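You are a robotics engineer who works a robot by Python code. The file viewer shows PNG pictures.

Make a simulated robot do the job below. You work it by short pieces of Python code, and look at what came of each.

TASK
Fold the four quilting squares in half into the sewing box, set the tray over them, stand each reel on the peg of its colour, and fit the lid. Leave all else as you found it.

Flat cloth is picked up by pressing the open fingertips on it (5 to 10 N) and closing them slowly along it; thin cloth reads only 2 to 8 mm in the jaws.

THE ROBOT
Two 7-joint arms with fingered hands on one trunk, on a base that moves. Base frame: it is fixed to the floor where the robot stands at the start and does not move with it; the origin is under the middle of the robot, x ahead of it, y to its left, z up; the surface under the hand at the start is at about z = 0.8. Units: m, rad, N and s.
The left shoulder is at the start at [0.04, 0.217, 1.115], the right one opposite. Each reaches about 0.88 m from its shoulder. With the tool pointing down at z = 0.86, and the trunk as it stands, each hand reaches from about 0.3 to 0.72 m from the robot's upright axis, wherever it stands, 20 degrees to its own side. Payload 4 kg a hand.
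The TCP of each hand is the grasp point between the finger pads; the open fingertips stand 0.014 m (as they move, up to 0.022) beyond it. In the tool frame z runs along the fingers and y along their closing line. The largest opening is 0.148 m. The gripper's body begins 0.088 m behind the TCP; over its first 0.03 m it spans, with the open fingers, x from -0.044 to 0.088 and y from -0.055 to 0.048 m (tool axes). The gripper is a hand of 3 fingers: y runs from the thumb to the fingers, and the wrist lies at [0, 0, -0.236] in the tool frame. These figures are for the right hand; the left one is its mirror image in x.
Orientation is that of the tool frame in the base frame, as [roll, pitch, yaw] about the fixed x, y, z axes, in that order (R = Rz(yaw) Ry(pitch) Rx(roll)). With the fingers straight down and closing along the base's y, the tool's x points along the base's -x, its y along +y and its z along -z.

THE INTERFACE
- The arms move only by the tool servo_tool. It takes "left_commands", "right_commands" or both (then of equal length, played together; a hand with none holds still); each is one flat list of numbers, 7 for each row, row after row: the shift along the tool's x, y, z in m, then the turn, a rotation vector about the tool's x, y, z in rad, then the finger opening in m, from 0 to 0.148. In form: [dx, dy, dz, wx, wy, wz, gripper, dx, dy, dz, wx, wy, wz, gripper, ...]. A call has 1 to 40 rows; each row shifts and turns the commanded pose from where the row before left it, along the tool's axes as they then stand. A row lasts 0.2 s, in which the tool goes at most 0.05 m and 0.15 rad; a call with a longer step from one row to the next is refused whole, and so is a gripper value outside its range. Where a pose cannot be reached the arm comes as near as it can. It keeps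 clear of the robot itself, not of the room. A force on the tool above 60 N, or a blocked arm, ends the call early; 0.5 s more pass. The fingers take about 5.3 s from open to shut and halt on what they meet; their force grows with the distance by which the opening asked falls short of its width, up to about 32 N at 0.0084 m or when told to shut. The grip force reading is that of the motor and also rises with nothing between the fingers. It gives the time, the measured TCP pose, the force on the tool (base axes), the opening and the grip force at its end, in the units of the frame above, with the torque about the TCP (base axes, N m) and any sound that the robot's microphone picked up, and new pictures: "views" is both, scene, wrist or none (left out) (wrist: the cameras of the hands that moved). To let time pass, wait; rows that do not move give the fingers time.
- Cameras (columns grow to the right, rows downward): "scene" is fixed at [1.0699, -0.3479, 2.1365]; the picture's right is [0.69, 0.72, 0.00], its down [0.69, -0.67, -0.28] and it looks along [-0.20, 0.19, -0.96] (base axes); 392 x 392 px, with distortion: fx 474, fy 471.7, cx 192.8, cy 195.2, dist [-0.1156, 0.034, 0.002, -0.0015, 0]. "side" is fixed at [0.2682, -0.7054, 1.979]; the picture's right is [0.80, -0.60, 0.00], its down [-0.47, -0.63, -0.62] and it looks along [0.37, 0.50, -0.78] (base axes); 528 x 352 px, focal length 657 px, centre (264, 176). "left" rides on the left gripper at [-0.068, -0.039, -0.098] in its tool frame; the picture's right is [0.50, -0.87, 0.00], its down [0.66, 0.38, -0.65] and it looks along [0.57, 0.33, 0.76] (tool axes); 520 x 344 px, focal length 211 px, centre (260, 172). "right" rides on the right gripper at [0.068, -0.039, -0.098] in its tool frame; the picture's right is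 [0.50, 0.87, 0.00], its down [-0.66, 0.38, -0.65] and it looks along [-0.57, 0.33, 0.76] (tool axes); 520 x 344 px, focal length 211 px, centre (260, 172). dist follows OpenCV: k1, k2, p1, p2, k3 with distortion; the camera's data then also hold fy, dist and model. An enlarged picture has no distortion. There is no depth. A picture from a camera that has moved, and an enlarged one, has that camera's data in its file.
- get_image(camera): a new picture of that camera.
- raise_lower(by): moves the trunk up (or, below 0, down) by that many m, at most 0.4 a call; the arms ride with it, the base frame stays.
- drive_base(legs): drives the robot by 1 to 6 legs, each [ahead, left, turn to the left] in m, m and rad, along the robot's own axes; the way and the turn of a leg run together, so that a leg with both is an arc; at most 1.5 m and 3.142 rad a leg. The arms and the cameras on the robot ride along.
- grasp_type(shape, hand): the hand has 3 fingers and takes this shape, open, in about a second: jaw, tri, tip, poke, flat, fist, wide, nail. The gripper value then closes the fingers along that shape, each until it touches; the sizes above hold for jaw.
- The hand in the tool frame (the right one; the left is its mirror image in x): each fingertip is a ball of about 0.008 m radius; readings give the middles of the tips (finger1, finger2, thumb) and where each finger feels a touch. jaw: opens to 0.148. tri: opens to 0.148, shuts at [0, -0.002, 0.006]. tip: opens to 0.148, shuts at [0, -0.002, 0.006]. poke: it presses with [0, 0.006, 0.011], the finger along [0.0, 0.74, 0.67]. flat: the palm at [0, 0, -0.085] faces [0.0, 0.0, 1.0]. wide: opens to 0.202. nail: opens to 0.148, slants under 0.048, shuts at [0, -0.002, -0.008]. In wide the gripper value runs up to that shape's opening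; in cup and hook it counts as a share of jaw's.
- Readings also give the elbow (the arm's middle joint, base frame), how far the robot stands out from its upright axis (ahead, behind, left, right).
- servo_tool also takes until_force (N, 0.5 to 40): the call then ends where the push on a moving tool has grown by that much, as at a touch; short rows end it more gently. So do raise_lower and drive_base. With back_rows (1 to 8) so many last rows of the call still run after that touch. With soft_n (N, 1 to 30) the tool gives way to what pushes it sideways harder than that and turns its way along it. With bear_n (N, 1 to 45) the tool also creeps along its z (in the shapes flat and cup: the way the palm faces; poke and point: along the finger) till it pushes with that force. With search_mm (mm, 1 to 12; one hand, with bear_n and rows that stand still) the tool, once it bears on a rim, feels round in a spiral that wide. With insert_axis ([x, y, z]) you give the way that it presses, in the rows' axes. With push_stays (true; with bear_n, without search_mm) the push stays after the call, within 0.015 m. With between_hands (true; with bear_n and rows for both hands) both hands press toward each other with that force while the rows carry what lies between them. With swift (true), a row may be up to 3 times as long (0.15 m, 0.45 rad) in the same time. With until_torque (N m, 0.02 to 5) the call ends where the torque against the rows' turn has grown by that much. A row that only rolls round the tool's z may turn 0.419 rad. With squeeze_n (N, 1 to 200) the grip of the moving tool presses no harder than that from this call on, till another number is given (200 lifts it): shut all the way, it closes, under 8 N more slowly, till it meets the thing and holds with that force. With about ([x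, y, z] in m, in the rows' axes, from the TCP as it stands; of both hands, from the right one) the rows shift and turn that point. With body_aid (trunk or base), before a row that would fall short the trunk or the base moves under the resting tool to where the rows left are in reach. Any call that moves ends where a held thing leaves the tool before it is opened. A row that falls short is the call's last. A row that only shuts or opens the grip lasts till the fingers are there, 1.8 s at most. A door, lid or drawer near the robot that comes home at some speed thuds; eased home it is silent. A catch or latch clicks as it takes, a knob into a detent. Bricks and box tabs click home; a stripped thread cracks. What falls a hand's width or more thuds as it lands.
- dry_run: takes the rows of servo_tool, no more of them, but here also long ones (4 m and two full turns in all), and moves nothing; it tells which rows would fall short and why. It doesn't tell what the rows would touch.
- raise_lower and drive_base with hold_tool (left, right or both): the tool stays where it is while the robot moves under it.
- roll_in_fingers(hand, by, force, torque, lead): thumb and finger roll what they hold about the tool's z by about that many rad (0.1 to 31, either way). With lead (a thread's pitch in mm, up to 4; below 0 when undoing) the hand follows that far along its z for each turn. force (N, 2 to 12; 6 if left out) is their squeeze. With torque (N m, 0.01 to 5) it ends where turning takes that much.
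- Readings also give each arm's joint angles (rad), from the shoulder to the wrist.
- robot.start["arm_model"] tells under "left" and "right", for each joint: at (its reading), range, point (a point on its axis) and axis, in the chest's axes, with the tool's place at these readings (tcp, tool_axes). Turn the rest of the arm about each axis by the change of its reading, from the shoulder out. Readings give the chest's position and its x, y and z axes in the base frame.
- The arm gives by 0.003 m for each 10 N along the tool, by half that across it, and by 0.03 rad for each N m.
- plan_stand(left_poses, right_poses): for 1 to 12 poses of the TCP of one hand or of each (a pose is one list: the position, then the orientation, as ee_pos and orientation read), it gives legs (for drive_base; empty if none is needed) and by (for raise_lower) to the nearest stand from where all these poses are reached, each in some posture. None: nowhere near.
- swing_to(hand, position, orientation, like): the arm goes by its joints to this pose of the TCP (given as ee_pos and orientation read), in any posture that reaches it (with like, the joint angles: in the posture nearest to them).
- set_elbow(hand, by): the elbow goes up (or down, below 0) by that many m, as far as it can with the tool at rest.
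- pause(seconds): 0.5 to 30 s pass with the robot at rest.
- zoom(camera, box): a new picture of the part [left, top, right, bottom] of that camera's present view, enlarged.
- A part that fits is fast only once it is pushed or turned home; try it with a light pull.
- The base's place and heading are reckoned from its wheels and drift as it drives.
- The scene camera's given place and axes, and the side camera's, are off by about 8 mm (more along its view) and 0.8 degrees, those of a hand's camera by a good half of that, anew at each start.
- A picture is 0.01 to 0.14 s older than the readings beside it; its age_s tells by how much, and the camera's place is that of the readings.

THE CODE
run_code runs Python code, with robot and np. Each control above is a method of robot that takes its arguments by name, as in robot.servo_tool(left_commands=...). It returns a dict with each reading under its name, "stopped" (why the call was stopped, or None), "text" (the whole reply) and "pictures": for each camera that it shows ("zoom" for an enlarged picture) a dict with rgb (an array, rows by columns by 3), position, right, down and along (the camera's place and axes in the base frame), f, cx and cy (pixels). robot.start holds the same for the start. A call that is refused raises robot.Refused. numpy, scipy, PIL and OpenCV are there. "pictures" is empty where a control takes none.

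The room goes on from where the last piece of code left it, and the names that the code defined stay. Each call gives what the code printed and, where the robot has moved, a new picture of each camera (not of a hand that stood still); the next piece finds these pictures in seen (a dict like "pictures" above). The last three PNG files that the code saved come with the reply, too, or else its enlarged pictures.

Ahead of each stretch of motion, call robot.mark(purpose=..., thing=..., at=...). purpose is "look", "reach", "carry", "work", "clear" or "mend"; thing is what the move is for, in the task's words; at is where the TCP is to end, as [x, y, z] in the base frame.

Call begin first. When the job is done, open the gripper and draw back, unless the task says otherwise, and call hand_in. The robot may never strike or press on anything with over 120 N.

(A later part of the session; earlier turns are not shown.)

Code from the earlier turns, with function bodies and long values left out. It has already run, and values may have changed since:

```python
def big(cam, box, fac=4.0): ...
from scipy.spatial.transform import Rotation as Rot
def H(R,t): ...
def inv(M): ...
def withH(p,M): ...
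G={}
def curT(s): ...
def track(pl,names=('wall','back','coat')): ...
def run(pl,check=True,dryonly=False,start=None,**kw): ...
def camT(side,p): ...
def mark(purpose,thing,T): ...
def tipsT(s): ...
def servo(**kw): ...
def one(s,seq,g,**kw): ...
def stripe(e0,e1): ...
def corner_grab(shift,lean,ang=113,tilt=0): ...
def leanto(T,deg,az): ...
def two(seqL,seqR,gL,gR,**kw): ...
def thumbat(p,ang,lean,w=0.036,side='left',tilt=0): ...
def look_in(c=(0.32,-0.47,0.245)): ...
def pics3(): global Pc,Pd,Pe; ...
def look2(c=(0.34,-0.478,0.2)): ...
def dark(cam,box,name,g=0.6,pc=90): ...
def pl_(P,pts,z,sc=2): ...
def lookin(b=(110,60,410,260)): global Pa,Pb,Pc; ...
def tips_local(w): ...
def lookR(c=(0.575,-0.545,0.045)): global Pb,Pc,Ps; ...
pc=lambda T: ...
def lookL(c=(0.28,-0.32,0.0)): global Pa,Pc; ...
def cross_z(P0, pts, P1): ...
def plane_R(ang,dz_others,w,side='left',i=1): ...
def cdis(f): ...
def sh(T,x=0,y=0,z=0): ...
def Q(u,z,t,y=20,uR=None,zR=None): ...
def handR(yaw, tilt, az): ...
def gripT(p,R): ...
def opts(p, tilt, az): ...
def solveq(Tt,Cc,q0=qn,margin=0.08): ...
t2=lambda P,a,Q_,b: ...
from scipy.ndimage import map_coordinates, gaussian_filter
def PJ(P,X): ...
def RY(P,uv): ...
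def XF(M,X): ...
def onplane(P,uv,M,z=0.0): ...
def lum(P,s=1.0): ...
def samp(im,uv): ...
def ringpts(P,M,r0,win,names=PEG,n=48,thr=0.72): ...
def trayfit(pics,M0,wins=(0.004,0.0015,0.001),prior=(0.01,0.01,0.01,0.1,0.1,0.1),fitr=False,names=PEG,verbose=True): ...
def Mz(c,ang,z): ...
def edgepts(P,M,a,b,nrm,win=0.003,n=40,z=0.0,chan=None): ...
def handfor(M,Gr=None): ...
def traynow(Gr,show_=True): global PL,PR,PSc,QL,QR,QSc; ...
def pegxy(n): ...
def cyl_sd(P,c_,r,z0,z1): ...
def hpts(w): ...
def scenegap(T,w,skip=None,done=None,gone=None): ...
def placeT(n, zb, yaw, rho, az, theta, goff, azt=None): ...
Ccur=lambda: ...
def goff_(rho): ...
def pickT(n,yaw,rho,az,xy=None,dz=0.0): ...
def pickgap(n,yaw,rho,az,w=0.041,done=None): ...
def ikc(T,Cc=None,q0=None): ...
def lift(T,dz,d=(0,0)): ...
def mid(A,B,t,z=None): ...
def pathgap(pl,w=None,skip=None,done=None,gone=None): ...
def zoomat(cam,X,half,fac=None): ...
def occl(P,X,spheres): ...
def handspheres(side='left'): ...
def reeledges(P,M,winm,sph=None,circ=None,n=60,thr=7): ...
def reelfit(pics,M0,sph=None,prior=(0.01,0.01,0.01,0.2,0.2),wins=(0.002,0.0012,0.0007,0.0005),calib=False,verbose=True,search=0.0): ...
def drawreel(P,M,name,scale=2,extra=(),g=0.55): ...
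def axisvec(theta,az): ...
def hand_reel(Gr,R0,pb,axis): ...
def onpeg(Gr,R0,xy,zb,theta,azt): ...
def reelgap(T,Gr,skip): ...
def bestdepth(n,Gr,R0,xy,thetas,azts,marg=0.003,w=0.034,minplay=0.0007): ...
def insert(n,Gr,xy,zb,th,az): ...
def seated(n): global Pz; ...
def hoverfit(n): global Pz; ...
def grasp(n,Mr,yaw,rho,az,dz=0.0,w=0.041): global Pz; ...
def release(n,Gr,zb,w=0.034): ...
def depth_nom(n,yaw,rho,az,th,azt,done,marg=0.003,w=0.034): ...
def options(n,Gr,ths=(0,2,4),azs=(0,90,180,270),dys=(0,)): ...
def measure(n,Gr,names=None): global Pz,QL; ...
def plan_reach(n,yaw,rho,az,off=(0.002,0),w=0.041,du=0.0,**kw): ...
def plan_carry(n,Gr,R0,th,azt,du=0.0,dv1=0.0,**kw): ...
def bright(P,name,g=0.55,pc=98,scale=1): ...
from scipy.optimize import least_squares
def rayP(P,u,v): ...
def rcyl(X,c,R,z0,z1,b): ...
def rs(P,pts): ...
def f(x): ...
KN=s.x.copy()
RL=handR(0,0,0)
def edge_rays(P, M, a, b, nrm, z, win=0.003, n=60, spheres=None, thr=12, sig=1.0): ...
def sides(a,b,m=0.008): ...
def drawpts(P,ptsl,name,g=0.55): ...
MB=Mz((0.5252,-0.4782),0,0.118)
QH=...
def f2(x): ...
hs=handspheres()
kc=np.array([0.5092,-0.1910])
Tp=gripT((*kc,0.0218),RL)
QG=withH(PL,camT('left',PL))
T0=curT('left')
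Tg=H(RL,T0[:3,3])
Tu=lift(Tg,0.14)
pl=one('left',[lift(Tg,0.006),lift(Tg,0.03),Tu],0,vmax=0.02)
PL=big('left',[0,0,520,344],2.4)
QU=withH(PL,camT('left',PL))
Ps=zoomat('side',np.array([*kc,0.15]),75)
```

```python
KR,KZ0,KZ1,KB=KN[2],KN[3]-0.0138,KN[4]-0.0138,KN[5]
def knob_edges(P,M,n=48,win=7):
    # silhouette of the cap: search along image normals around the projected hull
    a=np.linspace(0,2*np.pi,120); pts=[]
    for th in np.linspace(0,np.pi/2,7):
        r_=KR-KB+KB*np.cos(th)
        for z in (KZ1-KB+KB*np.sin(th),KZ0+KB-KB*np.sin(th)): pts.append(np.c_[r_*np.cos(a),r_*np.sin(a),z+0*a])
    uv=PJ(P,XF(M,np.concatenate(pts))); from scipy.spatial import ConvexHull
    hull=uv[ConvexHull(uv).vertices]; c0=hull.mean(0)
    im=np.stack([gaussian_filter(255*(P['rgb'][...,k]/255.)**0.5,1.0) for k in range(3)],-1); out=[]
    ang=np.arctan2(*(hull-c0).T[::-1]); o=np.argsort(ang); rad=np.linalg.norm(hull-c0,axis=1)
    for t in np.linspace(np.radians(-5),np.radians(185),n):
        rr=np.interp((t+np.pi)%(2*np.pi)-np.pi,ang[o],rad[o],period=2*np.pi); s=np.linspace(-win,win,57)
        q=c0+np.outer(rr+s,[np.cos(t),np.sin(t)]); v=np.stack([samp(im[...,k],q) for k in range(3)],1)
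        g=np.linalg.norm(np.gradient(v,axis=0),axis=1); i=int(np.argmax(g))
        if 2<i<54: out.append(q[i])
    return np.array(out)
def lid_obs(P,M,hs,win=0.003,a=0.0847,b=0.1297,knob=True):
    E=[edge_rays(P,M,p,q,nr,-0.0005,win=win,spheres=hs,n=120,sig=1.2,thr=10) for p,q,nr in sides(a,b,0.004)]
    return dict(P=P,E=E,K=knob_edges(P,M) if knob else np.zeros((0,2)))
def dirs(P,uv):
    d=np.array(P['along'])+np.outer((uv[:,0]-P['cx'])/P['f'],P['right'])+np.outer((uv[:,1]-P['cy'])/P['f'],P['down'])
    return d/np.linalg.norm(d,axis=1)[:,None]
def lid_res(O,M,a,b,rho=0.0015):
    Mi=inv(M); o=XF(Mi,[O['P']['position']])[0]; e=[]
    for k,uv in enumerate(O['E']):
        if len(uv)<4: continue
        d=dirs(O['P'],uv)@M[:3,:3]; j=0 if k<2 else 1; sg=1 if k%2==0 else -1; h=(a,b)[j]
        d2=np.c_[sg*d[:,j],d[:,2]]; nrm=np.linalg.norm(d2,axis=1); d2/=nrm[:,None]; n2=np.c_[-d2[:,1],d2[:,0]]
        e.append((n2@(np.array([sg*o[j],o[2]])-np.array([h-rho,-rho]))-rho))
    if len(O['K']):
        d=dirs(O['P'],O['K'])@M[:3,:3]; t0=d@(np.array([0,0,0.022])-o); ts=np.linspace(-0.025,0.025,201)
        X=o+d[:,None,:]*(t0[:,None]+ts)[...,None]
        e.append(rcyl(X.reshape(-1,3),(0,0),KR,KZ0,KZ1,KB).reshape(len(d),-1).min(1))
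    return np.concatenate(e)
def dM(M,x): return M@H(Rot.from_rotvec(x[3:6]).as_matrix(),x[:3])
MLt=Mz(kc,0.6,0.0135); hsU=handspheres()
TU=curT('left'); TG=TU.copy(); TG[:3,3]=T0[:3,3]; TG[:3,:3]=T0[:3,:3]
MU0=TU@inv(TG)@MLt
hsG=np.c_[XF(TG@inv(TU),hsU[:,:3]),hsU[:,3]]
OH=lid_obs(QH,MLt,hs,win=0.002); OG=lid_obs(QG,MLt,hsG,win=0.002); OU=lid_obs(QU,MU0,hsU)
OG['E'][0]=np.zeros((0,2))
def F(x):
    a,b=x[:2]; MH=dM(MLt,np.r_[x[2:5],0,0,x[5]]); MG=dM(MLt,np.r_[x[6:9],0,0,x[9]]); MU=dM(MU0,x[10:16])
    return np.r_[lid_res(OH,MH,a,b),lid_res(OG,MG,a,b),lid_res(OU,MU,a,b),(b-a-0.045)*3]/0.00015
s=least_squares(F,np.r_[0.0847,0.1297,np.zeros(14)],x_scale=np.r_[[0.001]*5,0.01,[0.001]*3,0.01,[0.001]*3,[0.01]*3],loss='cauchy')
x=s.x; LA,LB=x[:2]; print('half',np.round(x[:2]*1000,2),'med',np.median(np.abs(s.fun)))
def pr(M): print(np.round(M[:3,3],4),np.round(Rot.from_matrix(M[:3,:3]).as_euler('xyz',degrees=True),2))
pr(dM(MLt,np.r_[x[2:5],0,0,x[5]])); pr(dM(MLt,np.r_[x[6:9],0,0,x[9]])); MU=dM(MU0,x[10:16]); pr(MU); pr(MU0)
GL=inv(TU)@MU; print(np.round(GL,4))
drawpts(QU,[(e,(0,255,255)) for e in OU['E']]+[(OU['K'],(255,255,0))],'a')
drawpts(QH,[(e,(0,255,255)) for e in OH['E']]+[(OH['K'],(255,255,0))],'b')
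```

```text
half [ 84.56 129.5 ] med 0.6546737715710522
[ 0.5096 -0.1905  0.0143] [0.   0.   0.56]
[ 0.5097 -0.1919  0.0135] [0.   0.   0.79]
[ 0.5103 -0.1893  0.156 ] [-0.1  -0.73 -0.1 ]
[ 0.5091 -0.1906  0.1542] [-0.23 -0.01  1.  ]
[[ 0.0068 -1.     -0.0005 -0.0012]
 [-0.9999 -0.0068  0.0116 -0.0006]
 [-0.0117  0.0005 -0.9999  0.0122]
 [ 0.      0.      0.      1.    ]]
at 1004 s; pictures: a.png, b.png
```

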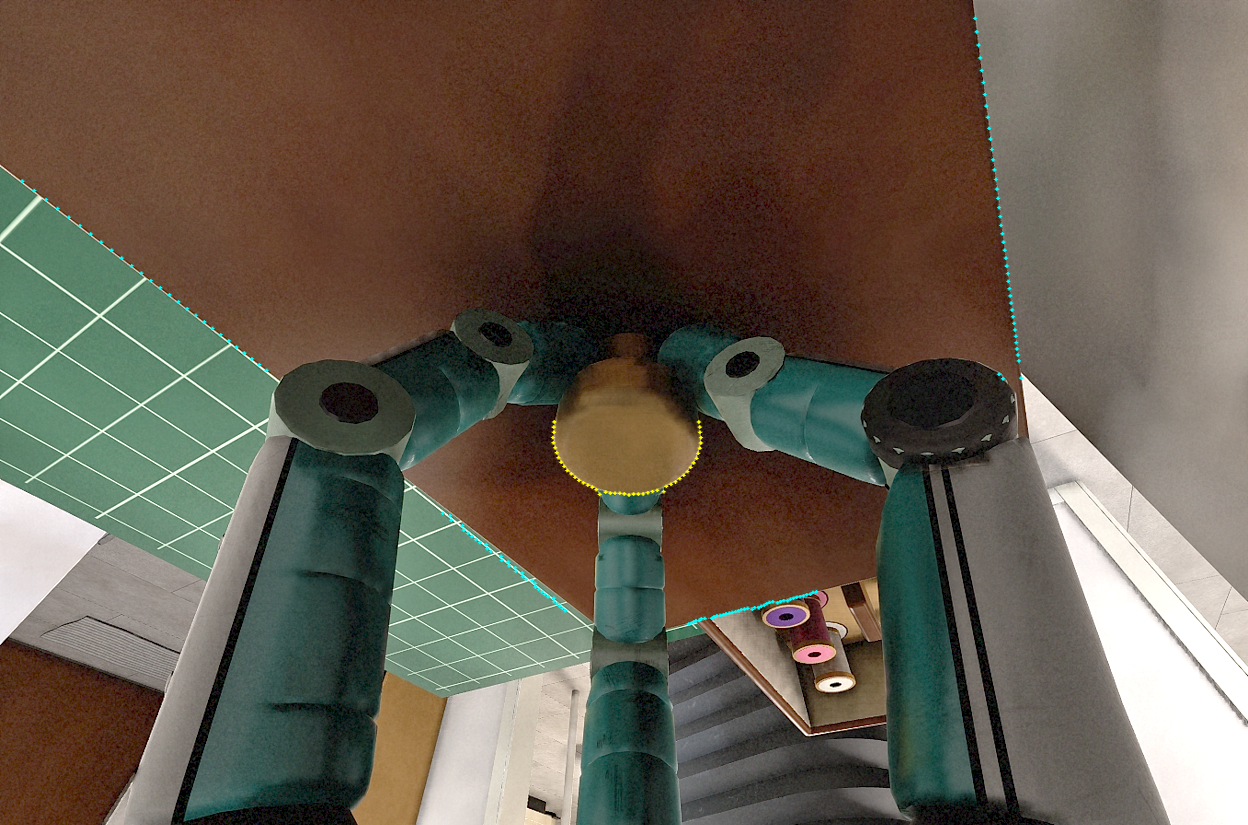

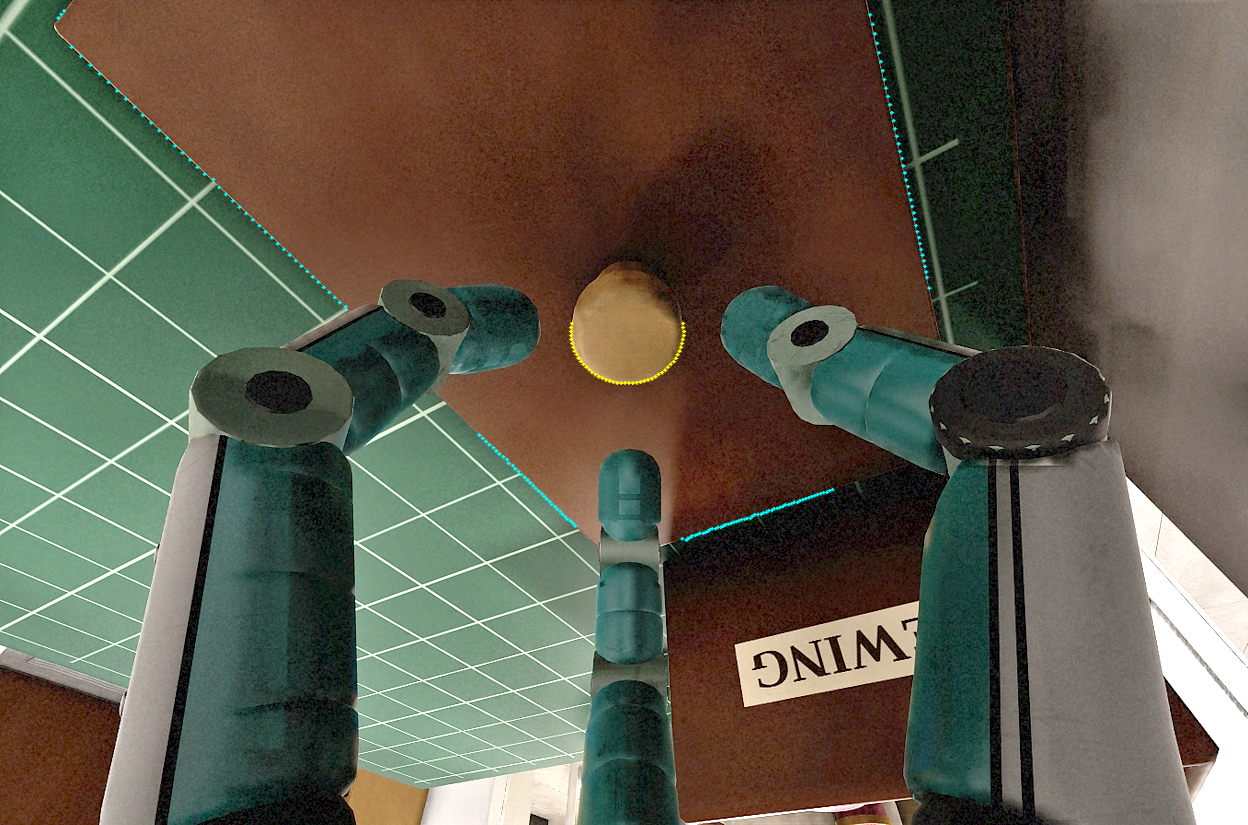

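```python
def edge_brown(P,M,a,b,nrm,z,win=0.003,n=100,spheres=None,sig=1.0,marg=0.006):
    I=np.stack([gaussian_filter(P['rgb'][...,k].astype(float),sig) for k in range(3)],-1); out=[]
    s=np.linspace(-win,win,61); ta=np.array(b)-np.array(a); ta=ta/np.linalg.norm(ta)
    for t_ in np.linspace(0,1,n):
        p=np.array(a)*(1-t_)+np.array(b)*t_
        X=XF(M,np.c_[p[0]+s*nrm[0],p[1]+s*nrm[1],z+0*s]); uv=PJ(P,X)
        if ((X-P['position'])@P['along']).min()<0.02: continue
        if spheres is not None:
            o=np.array(P['position']); d=X[30]-o; L=np.linalg.norm(d); d/=L
            tt=(spheres[:,:3]-o)@d; dd=np.linalg.norm(spheres[:,:3]-o-tt[:,None]*d,axis=1)-spheres[:,3]
            if (dd[(tt>0)&(tt<L)]<marg).any(): continue
        # step along the image normal, in pixels
        tv=PJ(P,XF(M,[[*(p+ta*0.001),z]]))[0]-uv[30]; tv/=np.linalg.norm(tv); nv=np.array([-tv[1],tv[0]]); nv*=np.sign(nv@(uv[-1]-uv[0]))
        Lp=max(6,abs(nv@(uv[-1]-uv[0]))/2); ss=np.arange(-Lp,Lp,0.25); q=uv[30]+np.outer(ss,nv)
        v=np.stack([samp(I[...,k],q) for k in range(3)],1)
        if np.isnan(v).any(): continue
        ins=v[:8].mean(0); dv=np.linalg.norm(v-ins,axis=1)
        if ins[0]<ins[1]*1.2: continue
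        k=np.nonzero(dv>max(7,0.2*dv.max()))[0]
        if len(k)==0 or k[0]<8: continue
        g=np.gradient(dv); i0=k[0]; seg=slice(max(i0-4,1),min(i0+9,len(g)-1)); i=seg.start+int(np.argmax(g[seg]))
        den=g[i-1]-2*g[i]+g[i+1]; fr=np.clip(0.5*(g[i-1]-g[i+1])/den,-1,1) if den<0 else 0
        out.append(q[i]+fr*0.25*nv)
    return np.array(out).reshape(-1,2)
def lid_obs(P,M,hs,win=0.003,a=0.0846,b=0.1296,knob=True):
    E=[edge_brown(P,M,p,q,nr,-0.0005,win=win,spheres=hs) for p,q,nr in sides(a,b,0.004)]
    return dict(P=P,E=E,K=knob_edges(P,M) if knob else np.zeros((0,2)))
OH=lid_obs(QH,MLt,hs,win=0.002); OG=lid_obs(QG,MLt,hsG,win=0.002); OU=lid_obs(QU,MU0,hsU,win=0.004)
s=least_squares(F,np.r_[0.0847,0.1297,np.zeros(14)],x_scale=np.r_[[0.001]*5,0.01,[0.001]*3,0.01,[0.001]*3,[0.01]*3],loss='cauchy')
x=s.x; LA,LB=x[:2]; print('half',np.round(x[:2]*1000,2),'med',np.median(np.abs(s.fun)))
pr(dM(MLt,np.r_[x[2:5],0,0,x[5]])); pr(dM(MLt,np.r_[x[6:9],0,0,x[9]])); MU=dM(MU0,x[10:16]); pr(MU); pr(MU0)
GL=inv(TU)@MU; print(np.round(GL,4)); print([len(e) for e in OU['E']],np.round(lid_res(OU,MU,LA,LB)*1000,2))
drawpts(QU,[(e,(0,255,255)) for e in OU['E']]+[(OU['K'],(255,255,0))],'a')
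pr(TU@inv(H(RL,np.zeros(3)))); pr(TG@inv(H(RL,np.zeros(3))))
```

```text
half [ 84.53 129.3 ] med 0.6076088088139342
[ 0.5096 -0.1904  0.0145] [0.   0.   0.53]
[ 0.5106 -0.19    0.0149] [ 0.    0.   -0.01]
[ 0.5101 -0.1901  0.1553] [-0.18 -1.56  1.53]
[ 0.5091 -0.1906  0.1542] [-0.23 -0.01  1.  ]
[[-0.0215 -0.9998 -0.0013 -0.0004]
 [-0.9994  0.0214  0.0262 -0.0005]
 [-0.0262  0.0019 -0.9997  0.0129]
 [ 0.      0.      0.      1.    ]]
[33, 31, 0, 28] [-4.29 -0.7  -0.68 -2.63 -1.87 -2.42 -1.62 -1.43 -1.4   0.07  0.06  0.1   0.1   0.01  0.03  0.06 -0.03  0.03 -0.15 -0.02  0.03 -0.64  0.03 -0.02 -0.66  0.
 -0.08 -0.03  0.01  0.01  0.   -0.    0.    1.49  1.42  0.02 -0.03 -0.02 -0.04 -0.07  0.96  0.93  0.98  0.06  0.02  0.12  0.04  0.04  0.03  0.    0.   -0.03
 -0.04  0.05 -0.06 -0.03 -0.01 -0.03 -0.03 -0.03 -0.02 -0.   -0.01 -0.02  0.07 -0.03 -0.04 -0.19 -0.07  0.15  0.11  0.1   0.06  0.04  0.   -0.06  0.15  0.05
  0.04 -0.25  0.49 -0.43  0.47  0.46 -0.37 -0.07 -0.16 -0.24 -0.32 -0.54 -0.52  0.37 -0.08 -0.   -0.09  0.04  0.06  0.01 -0.04  0.07 -0.05 -0.06  0.03  0.01
  0.01  0.03 -0.01 -0.04  0.82  0.05  0.01  0.03  0.11  0.01 -0.08  0.11 -0.1  -0.2  -0.07  0.07  0.08  0.96  0.17 -0.04 -0.03 -0.02  0.04 -0.02 -0.08  0.06
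 -0.03 -0.03  0.02 -0.09 -0.11  0.06  0.05 -0.13  0.06  0.17]
[ 0.5097 -0.1905  0.1682] [-0.07 -0.06  0.3 ]
[ 0.5097 -0.191   0.0275] [ 0.16 -0.05 -0.11]
at 1004 s; pictures: a.png
```

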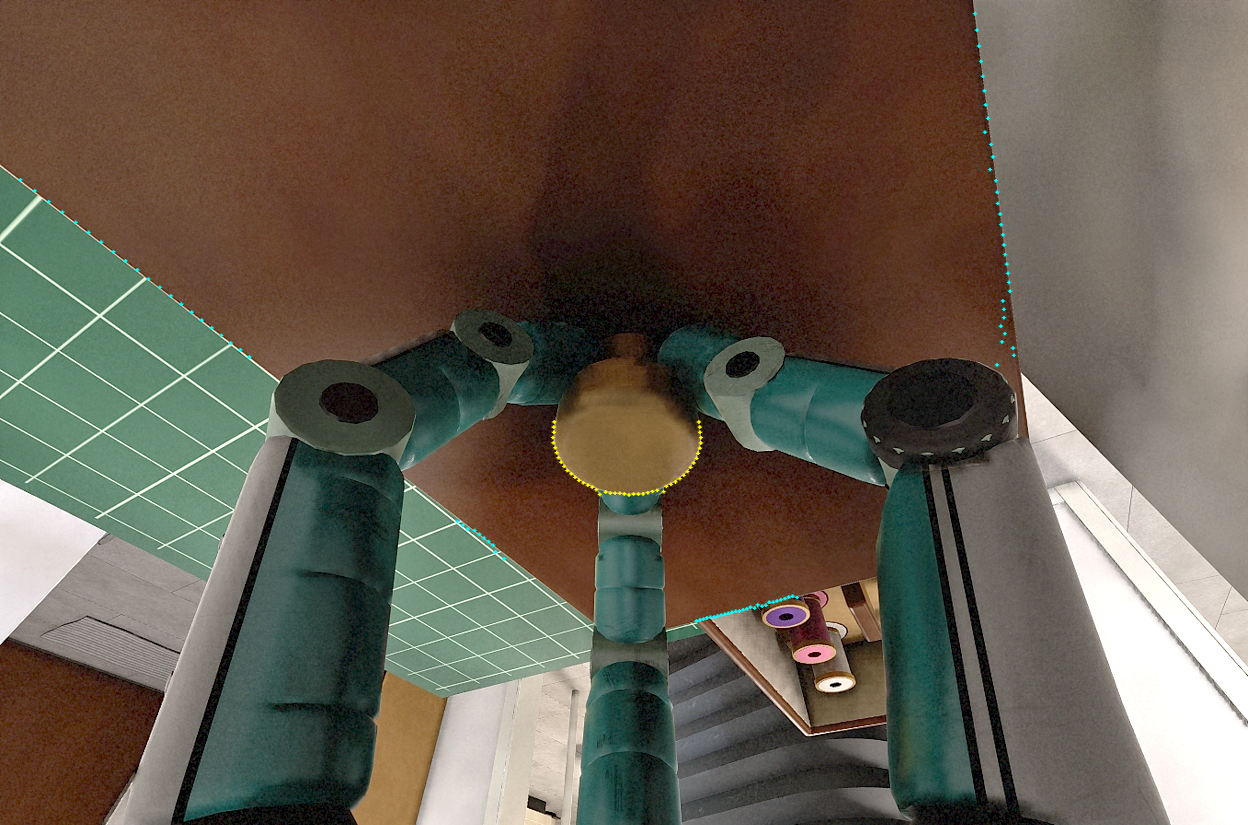

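```python
PS=big('scene',[135,240,260,375],6.0); QSb=withH(PS,G['scene'][0])
PD=big('side',[360,90,528,270],5.0); QDb=withH(PD,G['side'][0]); bright(QDb,'a')
Tc=H(RL,np.array([0.5252-0.0004,-0.4782,0.160]))
pl=one('left',[H(RL,np.array([0.5105,-0.22,0.169])),H(RL,np.array([0.523,-0.45,0.167])),Tc],0,vmax=0.025)
t=run(pl,dryonly=True); tr=track(pl); print(tr)
if t['text'].startswith('every') and min(tr['left'][2].values())>0.02:
    r=run(pl)
    PL=big('left',[0,0,520,344],2.4); QV=withH(PL,camT('left',PL))
    PS=big('scene',[135,240,260,375],6.0); QSv=withH(PS,G['scene'][0]); bright(QSv,'b',scale=1.3)
    PD=big('side',[360,90,528,270],5.0); QDv=withH(PD,G['side'][0]); bright(QDv,'c')
```

```text
DRY 14 rows: every row is in reach
{'left': (array([ 1.37,  1.17, -1.  ,  2.27, -2.35,  2.47, -0.22]), array([ 0.313, -0.324,  0.297]), {'wall': 0.148, 'back': 0.048, 'coat': 0.161})}
14 rows
t 1007.0 stopped: None | robot [0.9782, -0.7588, 0.635]
  left pos [ 1.0661 -0.2932  0.9599] F [1.2, -0.1, -2.8] T [0.02, 0.21, 0.0] w 0.0286 gf 19.4 q [1.382, 1.18, -1.007, 2.285, -2.323, 2.461, -0.204] elb [0.819, -0.202, 1.1]
  >> left_touch: [[-0.01, 0.0066, 0.001], [0.0097, 0.0064, 0.0008], [0.0001, -0.0132, 0.0008]]
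  >> left joints allow a turn about the tool's z of: [2.967, -3.491]
  >> stops so far: 1
at 1007 s; pictures: scene, left, side, a.png, b.png, c.png
```

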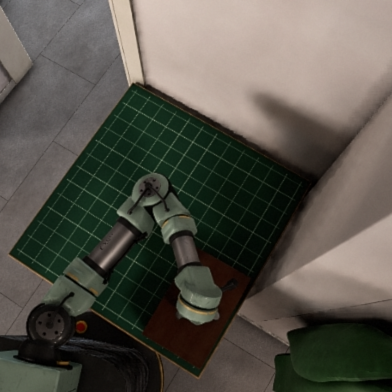

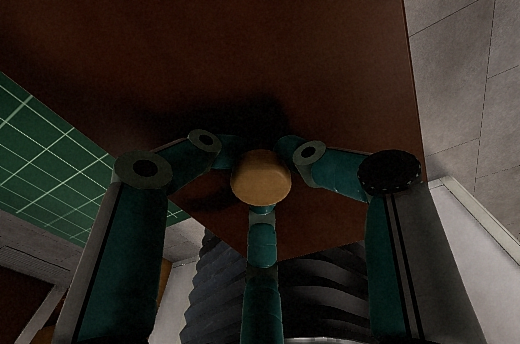

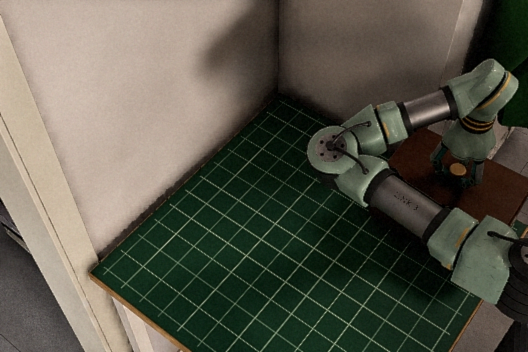

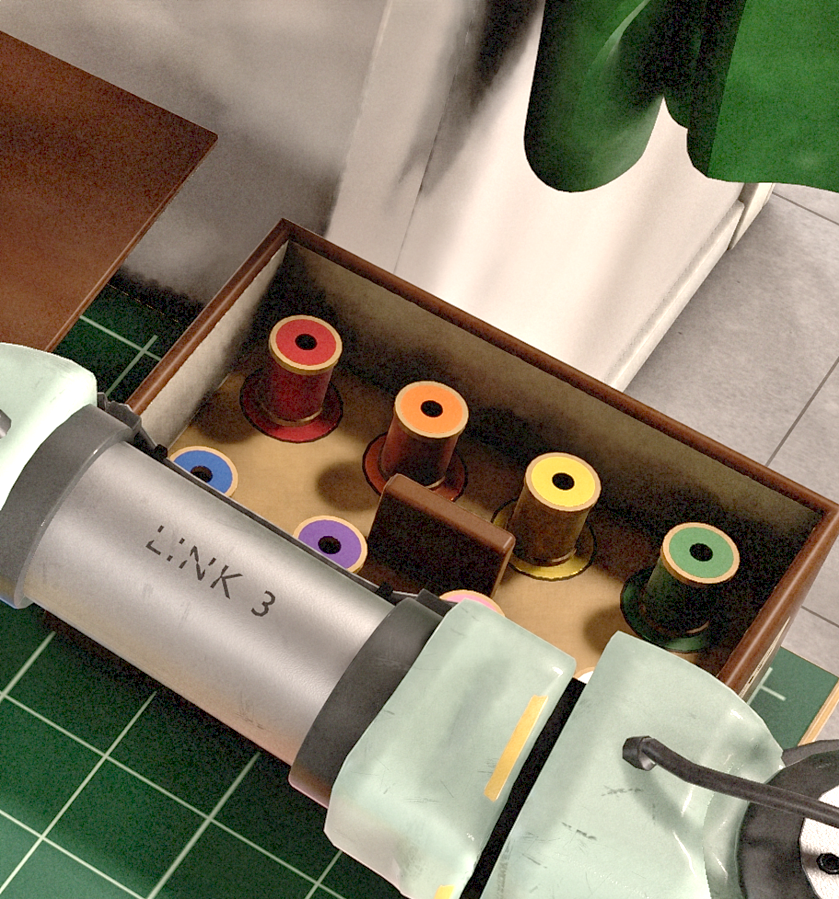

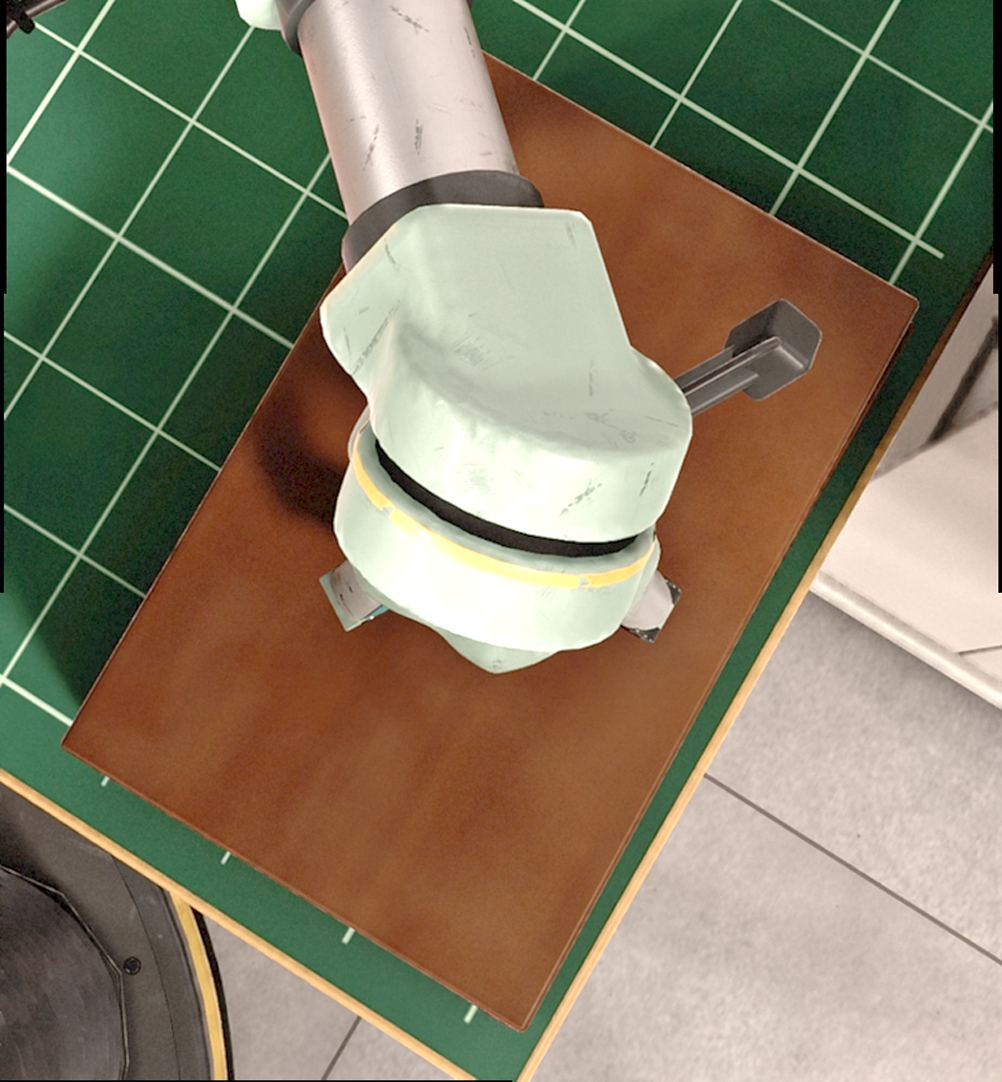

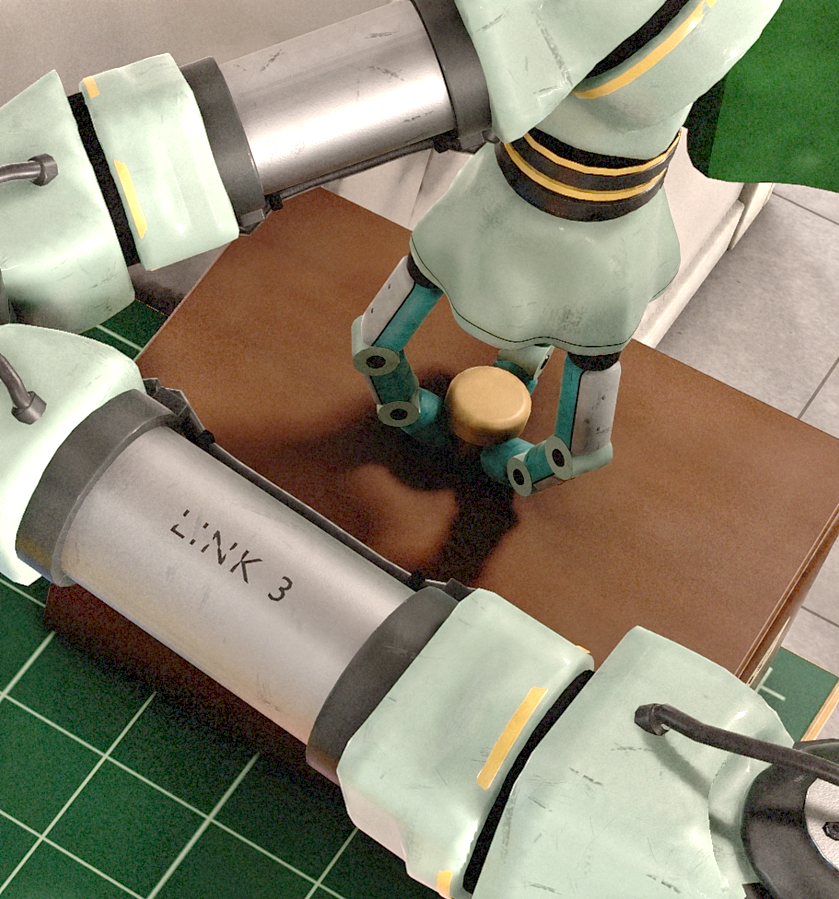

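```python
def linefilter(uv,thr=0.6):
    if len(uv)<6: return np.zeros((0,2))
    rng=np.random.default_rng(0); best=None
    for _ in range(400):
        i,j=rng.choice(len(uv),2,replace=False); d=uv[j]-uv[i]
        if np.linalg.norm(d)<10: continue
        n=np.array([-d[1],d[0]])/np.linalg.norm(d); m=np.abs((uv-uv[i])@n)<thr
        if best is None or m.sum()>best.sum(): best=m
    return uv[best] if best is not None and best.sum()>=6 else np.zeros((0,2))
def edge_chroma(P,M,a,b,nrm,z,win=0.003,n=120,spheres=None,sig=1.2,marg=0.005,minpx=7):
    I=np.stack([gaussian_filter(P['rgb'][...,k].astype(float),sig) for k in range(3)],-1); out=[]
    ta=np.array(b,float)-np.array(a); ta/=np.linalg.norm(ta); o=np.array(P['position'])
    for t_ in np.linspace(0,1,n):
        p=np.array(a)*(1-t_)+np.array(b)*t_
        X=XF(M,[[*p,z],[*(p+ta*0.001),z],[*(p+win*np.array(nrm)),z]])
        if ((X-o)@P['along']).min()<0.02: continue
        uv=PJ(P,X)
        if spheres is not None:
            d=X[0]-o; L=np.linalg.norm(d); d/=L
            tt=(spheres[:,:3]-o)@d; dd=np.linalg.norm(spheres[:,:3]-o-tt[:,None]*d,axis=1)-spheres[:,3]
            if (dd[(tt>0)&(tt<L)]<marg).any(): continue
        tv=uv[1]-uv[0]; tv/=np.linalg.norm(tv); nv=np.array([-tv[1],tv[0]]); nv*=np.sign(nv@(uv[2]-uv[0]))
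        Lp=max(minpx,abs(nv@(uv[2]-uv[0]))); ss=np.arange(-Lp-3,Lp+3,0.25); q=uv[0]+np.outer(ss,nv)
        v=np.mean([np.stack([samp(I[...,k],q+tv*e) for k in range(3)],1) for e in (-2,0,2)],0)
        if np.isnan(v).any(): continue
        ins=v[:10].mean(0); ou=v[-10:].mean(0)
        if ins[0]<ins[1]*1.25 or ou[0]>ou[1]*1.22: continue
        w=(ins-ou); y=(v-ou)@w/(w@w) if w@w>36 else None
        if y is None: continue
        g=-np.gradient(y); i=int(np.argmax(g[4:-4]))+4
        den=g[i-1]-2*g[i]+g[i+1]; fr=np.clip(0.5*(g[i-1]-g[i+1])/den,-1,1) if den<0 else 0
        out.append(q[i]+fr*0.25*nv)
    return linefilter(np.array(out).reshape(-1,2))
def obs(P,M,hs=None,win=0.003,knob=False,use=(0,1,2,3),a=0.0846,b=0.1296):
    E=[edge_chroma(P,M,p,q,nr,-0.0005,win=win,spheres=hs) if k in use else np.zeros((0,2)) for k,(p,q,nr) in enumerate(sides(a,b,0.004))]
    return dict(P=P,E=E,K=knob_edges(P,M) if knob else np.zeros((0,2)))
TV=curT('left'); MV0=TV@inv(TU)@Mz(MU[:2,3],0.7,MU[2,3]); pr(MV0)
OSb=obs(QSb,MB,win=0.004); ODb=obs(QDb,MB,win=0.004,use=(0,2)); OSv=obs(QSv,MV0,win=0.005); ODv=obs(QDv,MV0,win=0.005,use=(0,2)); OV=obs(QV,MV0,handspheres(),knob=True,win=0.004)
for O in (OSb,ODb,OSv,ODv,OV): print([len(e) for e in O['E']],np.round(O['P']['position'],3))
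drawpts(QSb,[(e,(0,255,255)) for e in OSb['E']],'a'); drawpts(QSv,[(e,(0,255,255)) for e in OSv['E']],'b'); drawpts(QV,[(e,(0,255,255)) for e in OV['E']]+[(OV['K'],(255,255,0))],'c')
```

```text
[ 0.5243 -0.4781  0.1478] [0.   0.01 0.18]
[120, 117, 119, 120] [ 0.544 -0.541  1.364]
[106, 0, 27, 0] [-0.335 -0.672  1.176]
[119, 62, 112, 118] [ 0.544 -0.541  1.364]
[58, 0, 27, 0] [-0.335 -0.672  1.176]
[42, 49, 0, 22] [ 0.562 -0.412  0.253]
at 1007 s; pictures: a.png, b.png, c.png
```

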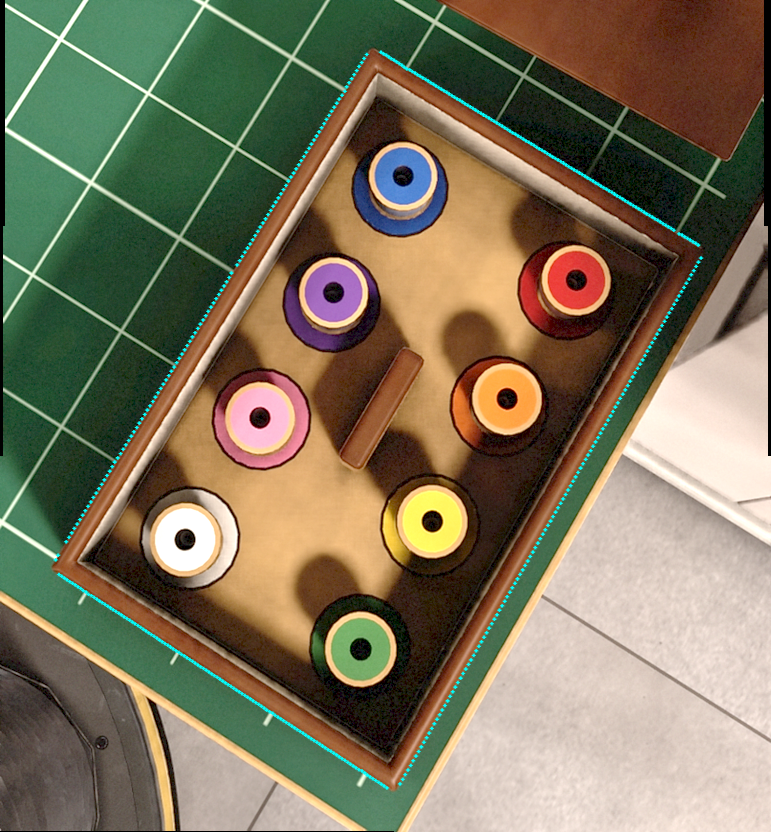

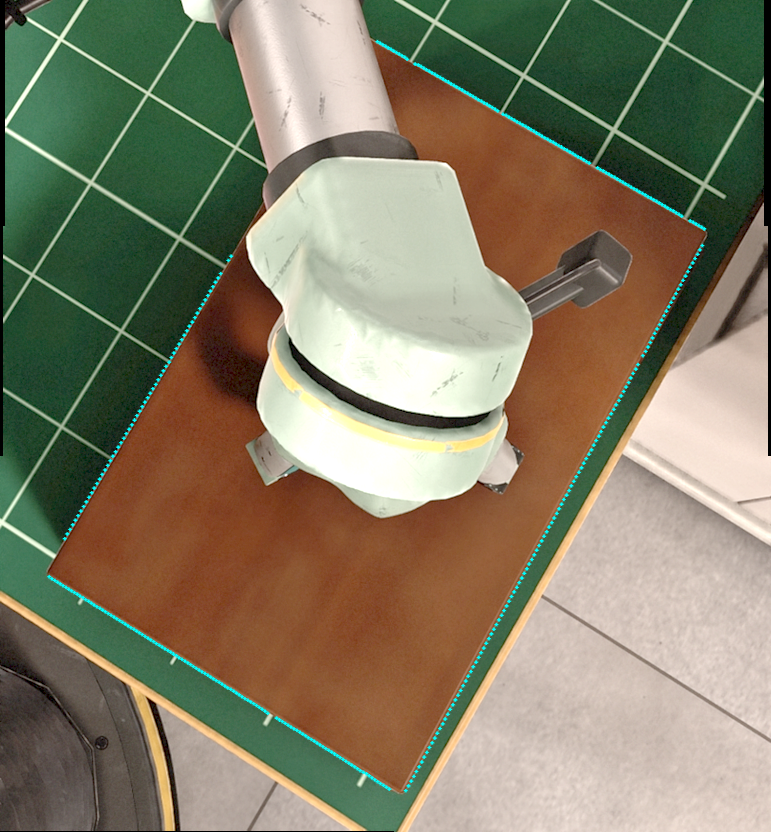

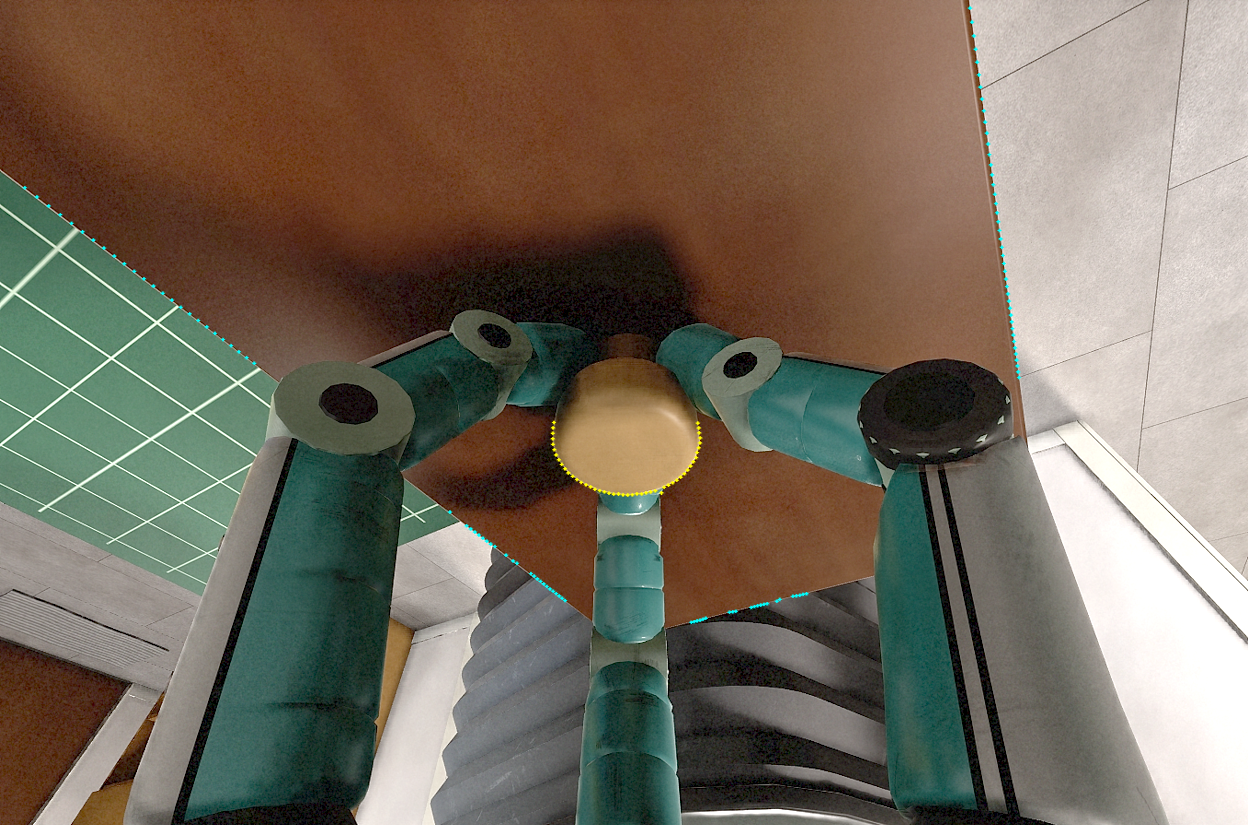

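```python
def shifted(O,x):
    D=MB@H(Rot.from_rotvec([0,0,x[3]]).as_matrix(),x[:3])@inv(MB); P=O['P']
    M=D@H(np.c_[P['right'],P['down'],P['along']],np.array(P['position'])); return dict(O,P=withH(P,M))
def jointfit(OSv,ODv,OV,M0,verbose=True,wh=1.0):
    def F(x):
        M=dM(M0,x[:6]); a,b,ab,bb=x[6:10]; xs,xd,xh=x[10:14],x[14:18],x[18:22]
        e=[lid_res(shifted(OSb,xs),MB,ab,bb,0.002)/0.0003,lid_res(shifted(OSv,xs),M,a,b)/0.0003,
           lid_res(shifted(ODb,xd),MB,ab,bb,0.002)/0.0003,lid_res(shifted(ODv,xd),M,a,b)/0.0003,wh*lid_res(shifted(OV,xh),M,a,b)/0.0002]
        return np.concatenate(e+[3*xs/[0.003,0.003,0.002,0.005],3*xd/[0.003,0.003,0.002,0.005],3*xh/[0.0007,0.0007,0.0007,0.004],3*(x[6:10]-[0.0846,0.1295,0.0846,0.1296])/0.0004])
    s=least_squares(F,np.r_[np.zeros(6),0.0846,0.1295,0.0846,0.1296,np.zeros(12)],x_scale=0.001,loss='soft_l1')
    x=s.x; M=dM(M0,x[:6])
    if verbose:
        print('rel to box mm',np.round((M[:3,3]-MB[:3,3])*1000,2),'rpy',np.round(Rot.from_matrix(M[:3,:3]).as_euler('xyz',degrees=True),2))
        print(' sizes',np.round(x[6:10]*1000,2),'scene',np.round(x[10:14]*1000,1),'side',np.round(x[14:18]*1000,1),'hand',np.round(x[18:22]*1000,1),'med',np.round(np.median(np.abs(s.fun)),2))
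        print(' hand res',np.round(np.percentile(np.abs(lid_res(shifted(OV,x[18:22]),M,*x[6:8])),[50,90])*1000,2))
    return M
MV=jointfit(OSv,ODv,OV,MV0); jointfit(OSv,ODv,OV,MV0,wh=0.1)
s=least_squares(lambda x:lid_res(OV,dM(MV0,x),0.08455,0.1294)/0.00015,np.zeros(6),x_scale=0.001,loss='soft_l1'); pr(dM(MV0,s.x))
pr(TV@inv(H(RL,np.zeros(3))))
drawpts(QDb,[(e,(0,255,255)) for e in ODb['E']],'a'); drawpts(QDv,[(e,(0,255,255)) for e in ODv['E']],'b')
```

```text
rel to box mm [-1.23  0.55 29.98] rpy [-0.1  -1.39  1.22]
 sizes [ 84.82 129.58  84.69 129.46] scene [ 0.4  0.2 -3.9 -0.7] side [ 1.9  3.4  0.1 -1.2] hand [ 0.2  0.7  0.6 -0.9] med 0.15
 hand res [0.04 0.12]
rel to box mm [-1.16  0.5  30.74] rpy [-0.05 -0.87  1.23]
 sizes [ 84.85 129.62  84.78 129.58] scene [ 0.5  0.1 -2.7 -0.7] side [ 2.   3.5  0.1 -1.4] hand [-0.1  0.   1.1  0.1] med 0.14
 hand res [0.22 0.6 ]
[ 0.5239 -0.4781  0.1476] [-0.1  -1.37  1.28]
[ 0.5238 -0.4785  0.1607] [-0.07 -0.05 -0.22]
at 1007 s; pictures: a.png, b.png
```

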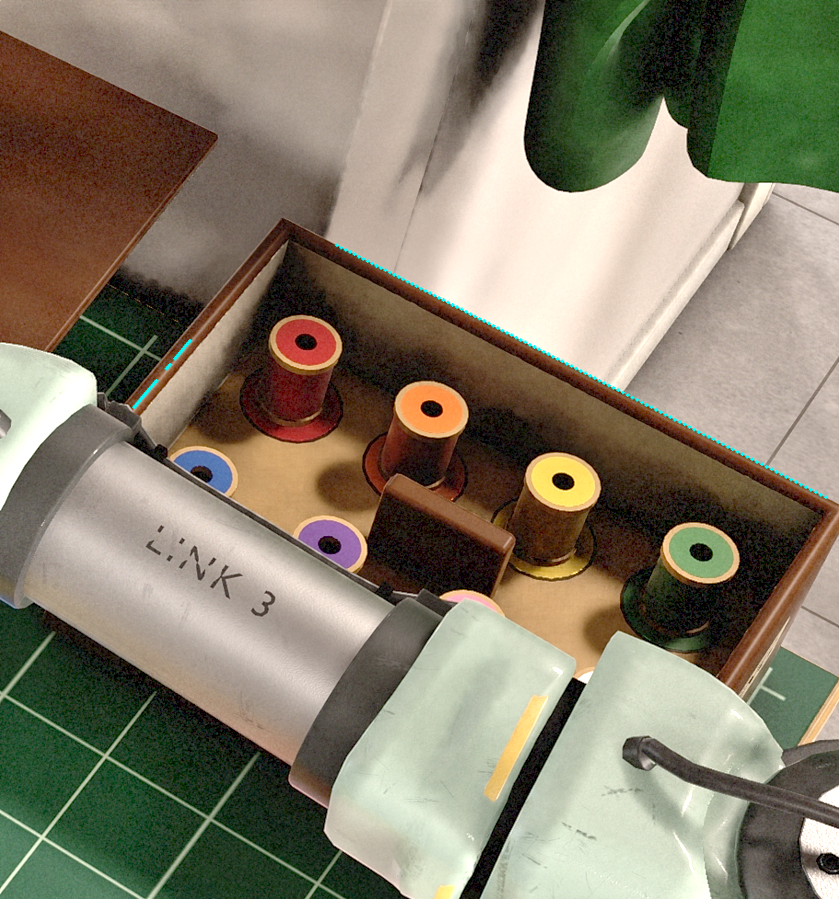

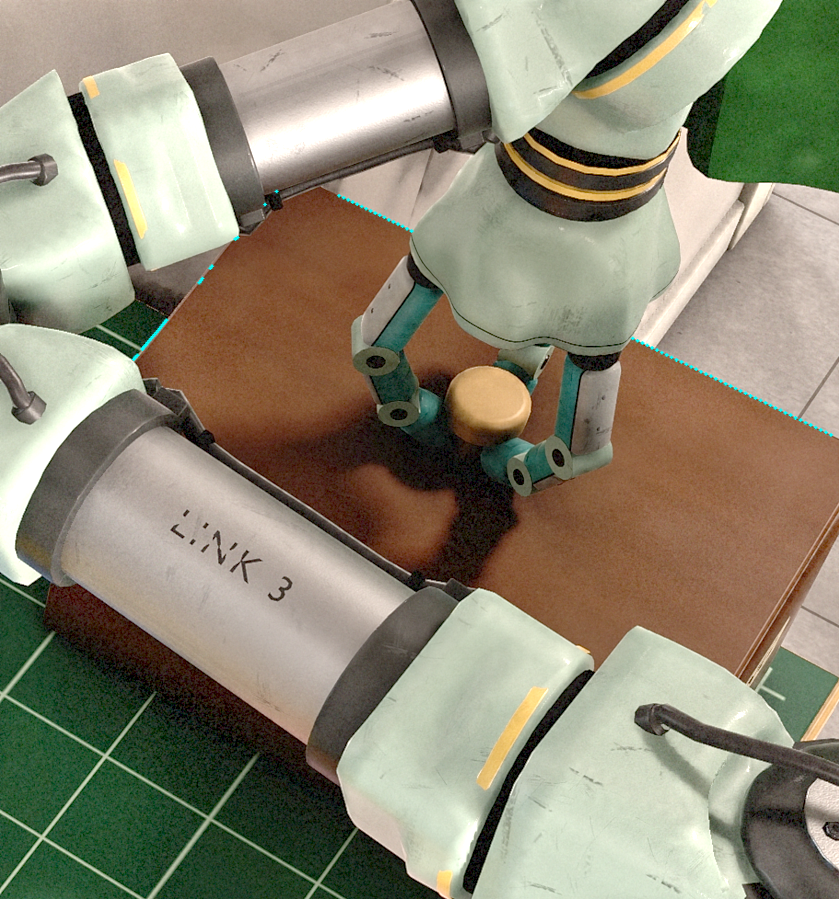

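```python
ODb['E'][2]=np.zeros((0,2)); ODv['E'][2]=np.zeros((0,2))
MV=jointfit(OSv,ODv,OV,MV0); GL=inv(TV)@MV
def lidT(z,d=(0,0),yaw=0): return Mz(MB[:2,3]+np.array(d),yaw,z)@inv(GL)
def lidmeasure(M0):
    global QV,QSv,QDv,OSv,ODv,OV
    PL=big('left',[0,0,520,344],2.4); QV=withH(PL,camT('left',PL))
    QSv=withH(big('scene',[135,240,260,375],6.0),G['scene'][0]); QDv=withH(big('side',[360,90,528,270],5.0),G['side'][0])
    OSv=obs(QSv,M0,win=0.003); ODv=obs(QDv,M0,win=0.003,use=(0,)); OV=obs(QV,M0,handspheres(),knob=True,win=0.002)
    return jointfit(OSv,ODv,OV,M0)
pl=one('left',[lidT(0.142),lidT(0.1355)],0,vmax=0.004)
r=run(pl,until_force=4)
pr(curT('left')@GL); MV=lidmeasure(curT('left')@GL)
drawpts(QSv,[(e,(0,255,255)) for e in OSv['E']],'b'); drawpts(QV,[(e,(0,255,255)) for e in OV['E']]+[(OV['K'],(255,255,0))],'c')
```

```text
rel to box mm [-1.23  0.49 29.76] rpy [-0.12 -1.42  1.23]
 sizes [ 84.83 129.54  84.67 129.46] scene [ 0.4  0.2 -4.2 -0.6] side [ 1.6 -0.   0.3 -0.9] hand [ 0.3  0.7  0.4 -1.1] med 0.13
 hand res [0.04 0.13]
6 rows
t 1009.3 stopped: None | robot [0.9782, -0.7588, 0.635]
  left pos [ 1.0684 -0.2931  0.9468] F [0.2, 0.1, -2.3] T [0.0, 0.02, 0.02] w 0.0286 gf 19.9 q [1.361, 1.168, -1.035, 2.278, -2.339, 2.445, -0.209] elb [0.824, -0.201, 1.095]
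  >> left_touch: [[-0.0105, 0.0065, 0.0013], [0.0093, 0.0067, 0.0009], [-0.0001, -0.0137, 0.0013]]
  >> left joints allow a turn about the tool's z of: [2.967, -3.491]
  >> stops so far: 1
[ 0.5259 -0.4782  0.1347] [0.03 0.01 0.43]
rel to box mm [ 0.42  0.08 16.83] rpy [-0.02 -0.09 -0.07]
 sizes [ 84.82 129.53  84.67 129.47] scene [ 0.4  0.2 -4.1 -0.7] side [ 1.6  0.   0.4 -0.7] hand [ 0.   0.7  0.5 -0.5] med 0.13
 hand res [0.05 0.18]
at 1009 s; pictures: scene, left, side, b.png, c.png
```

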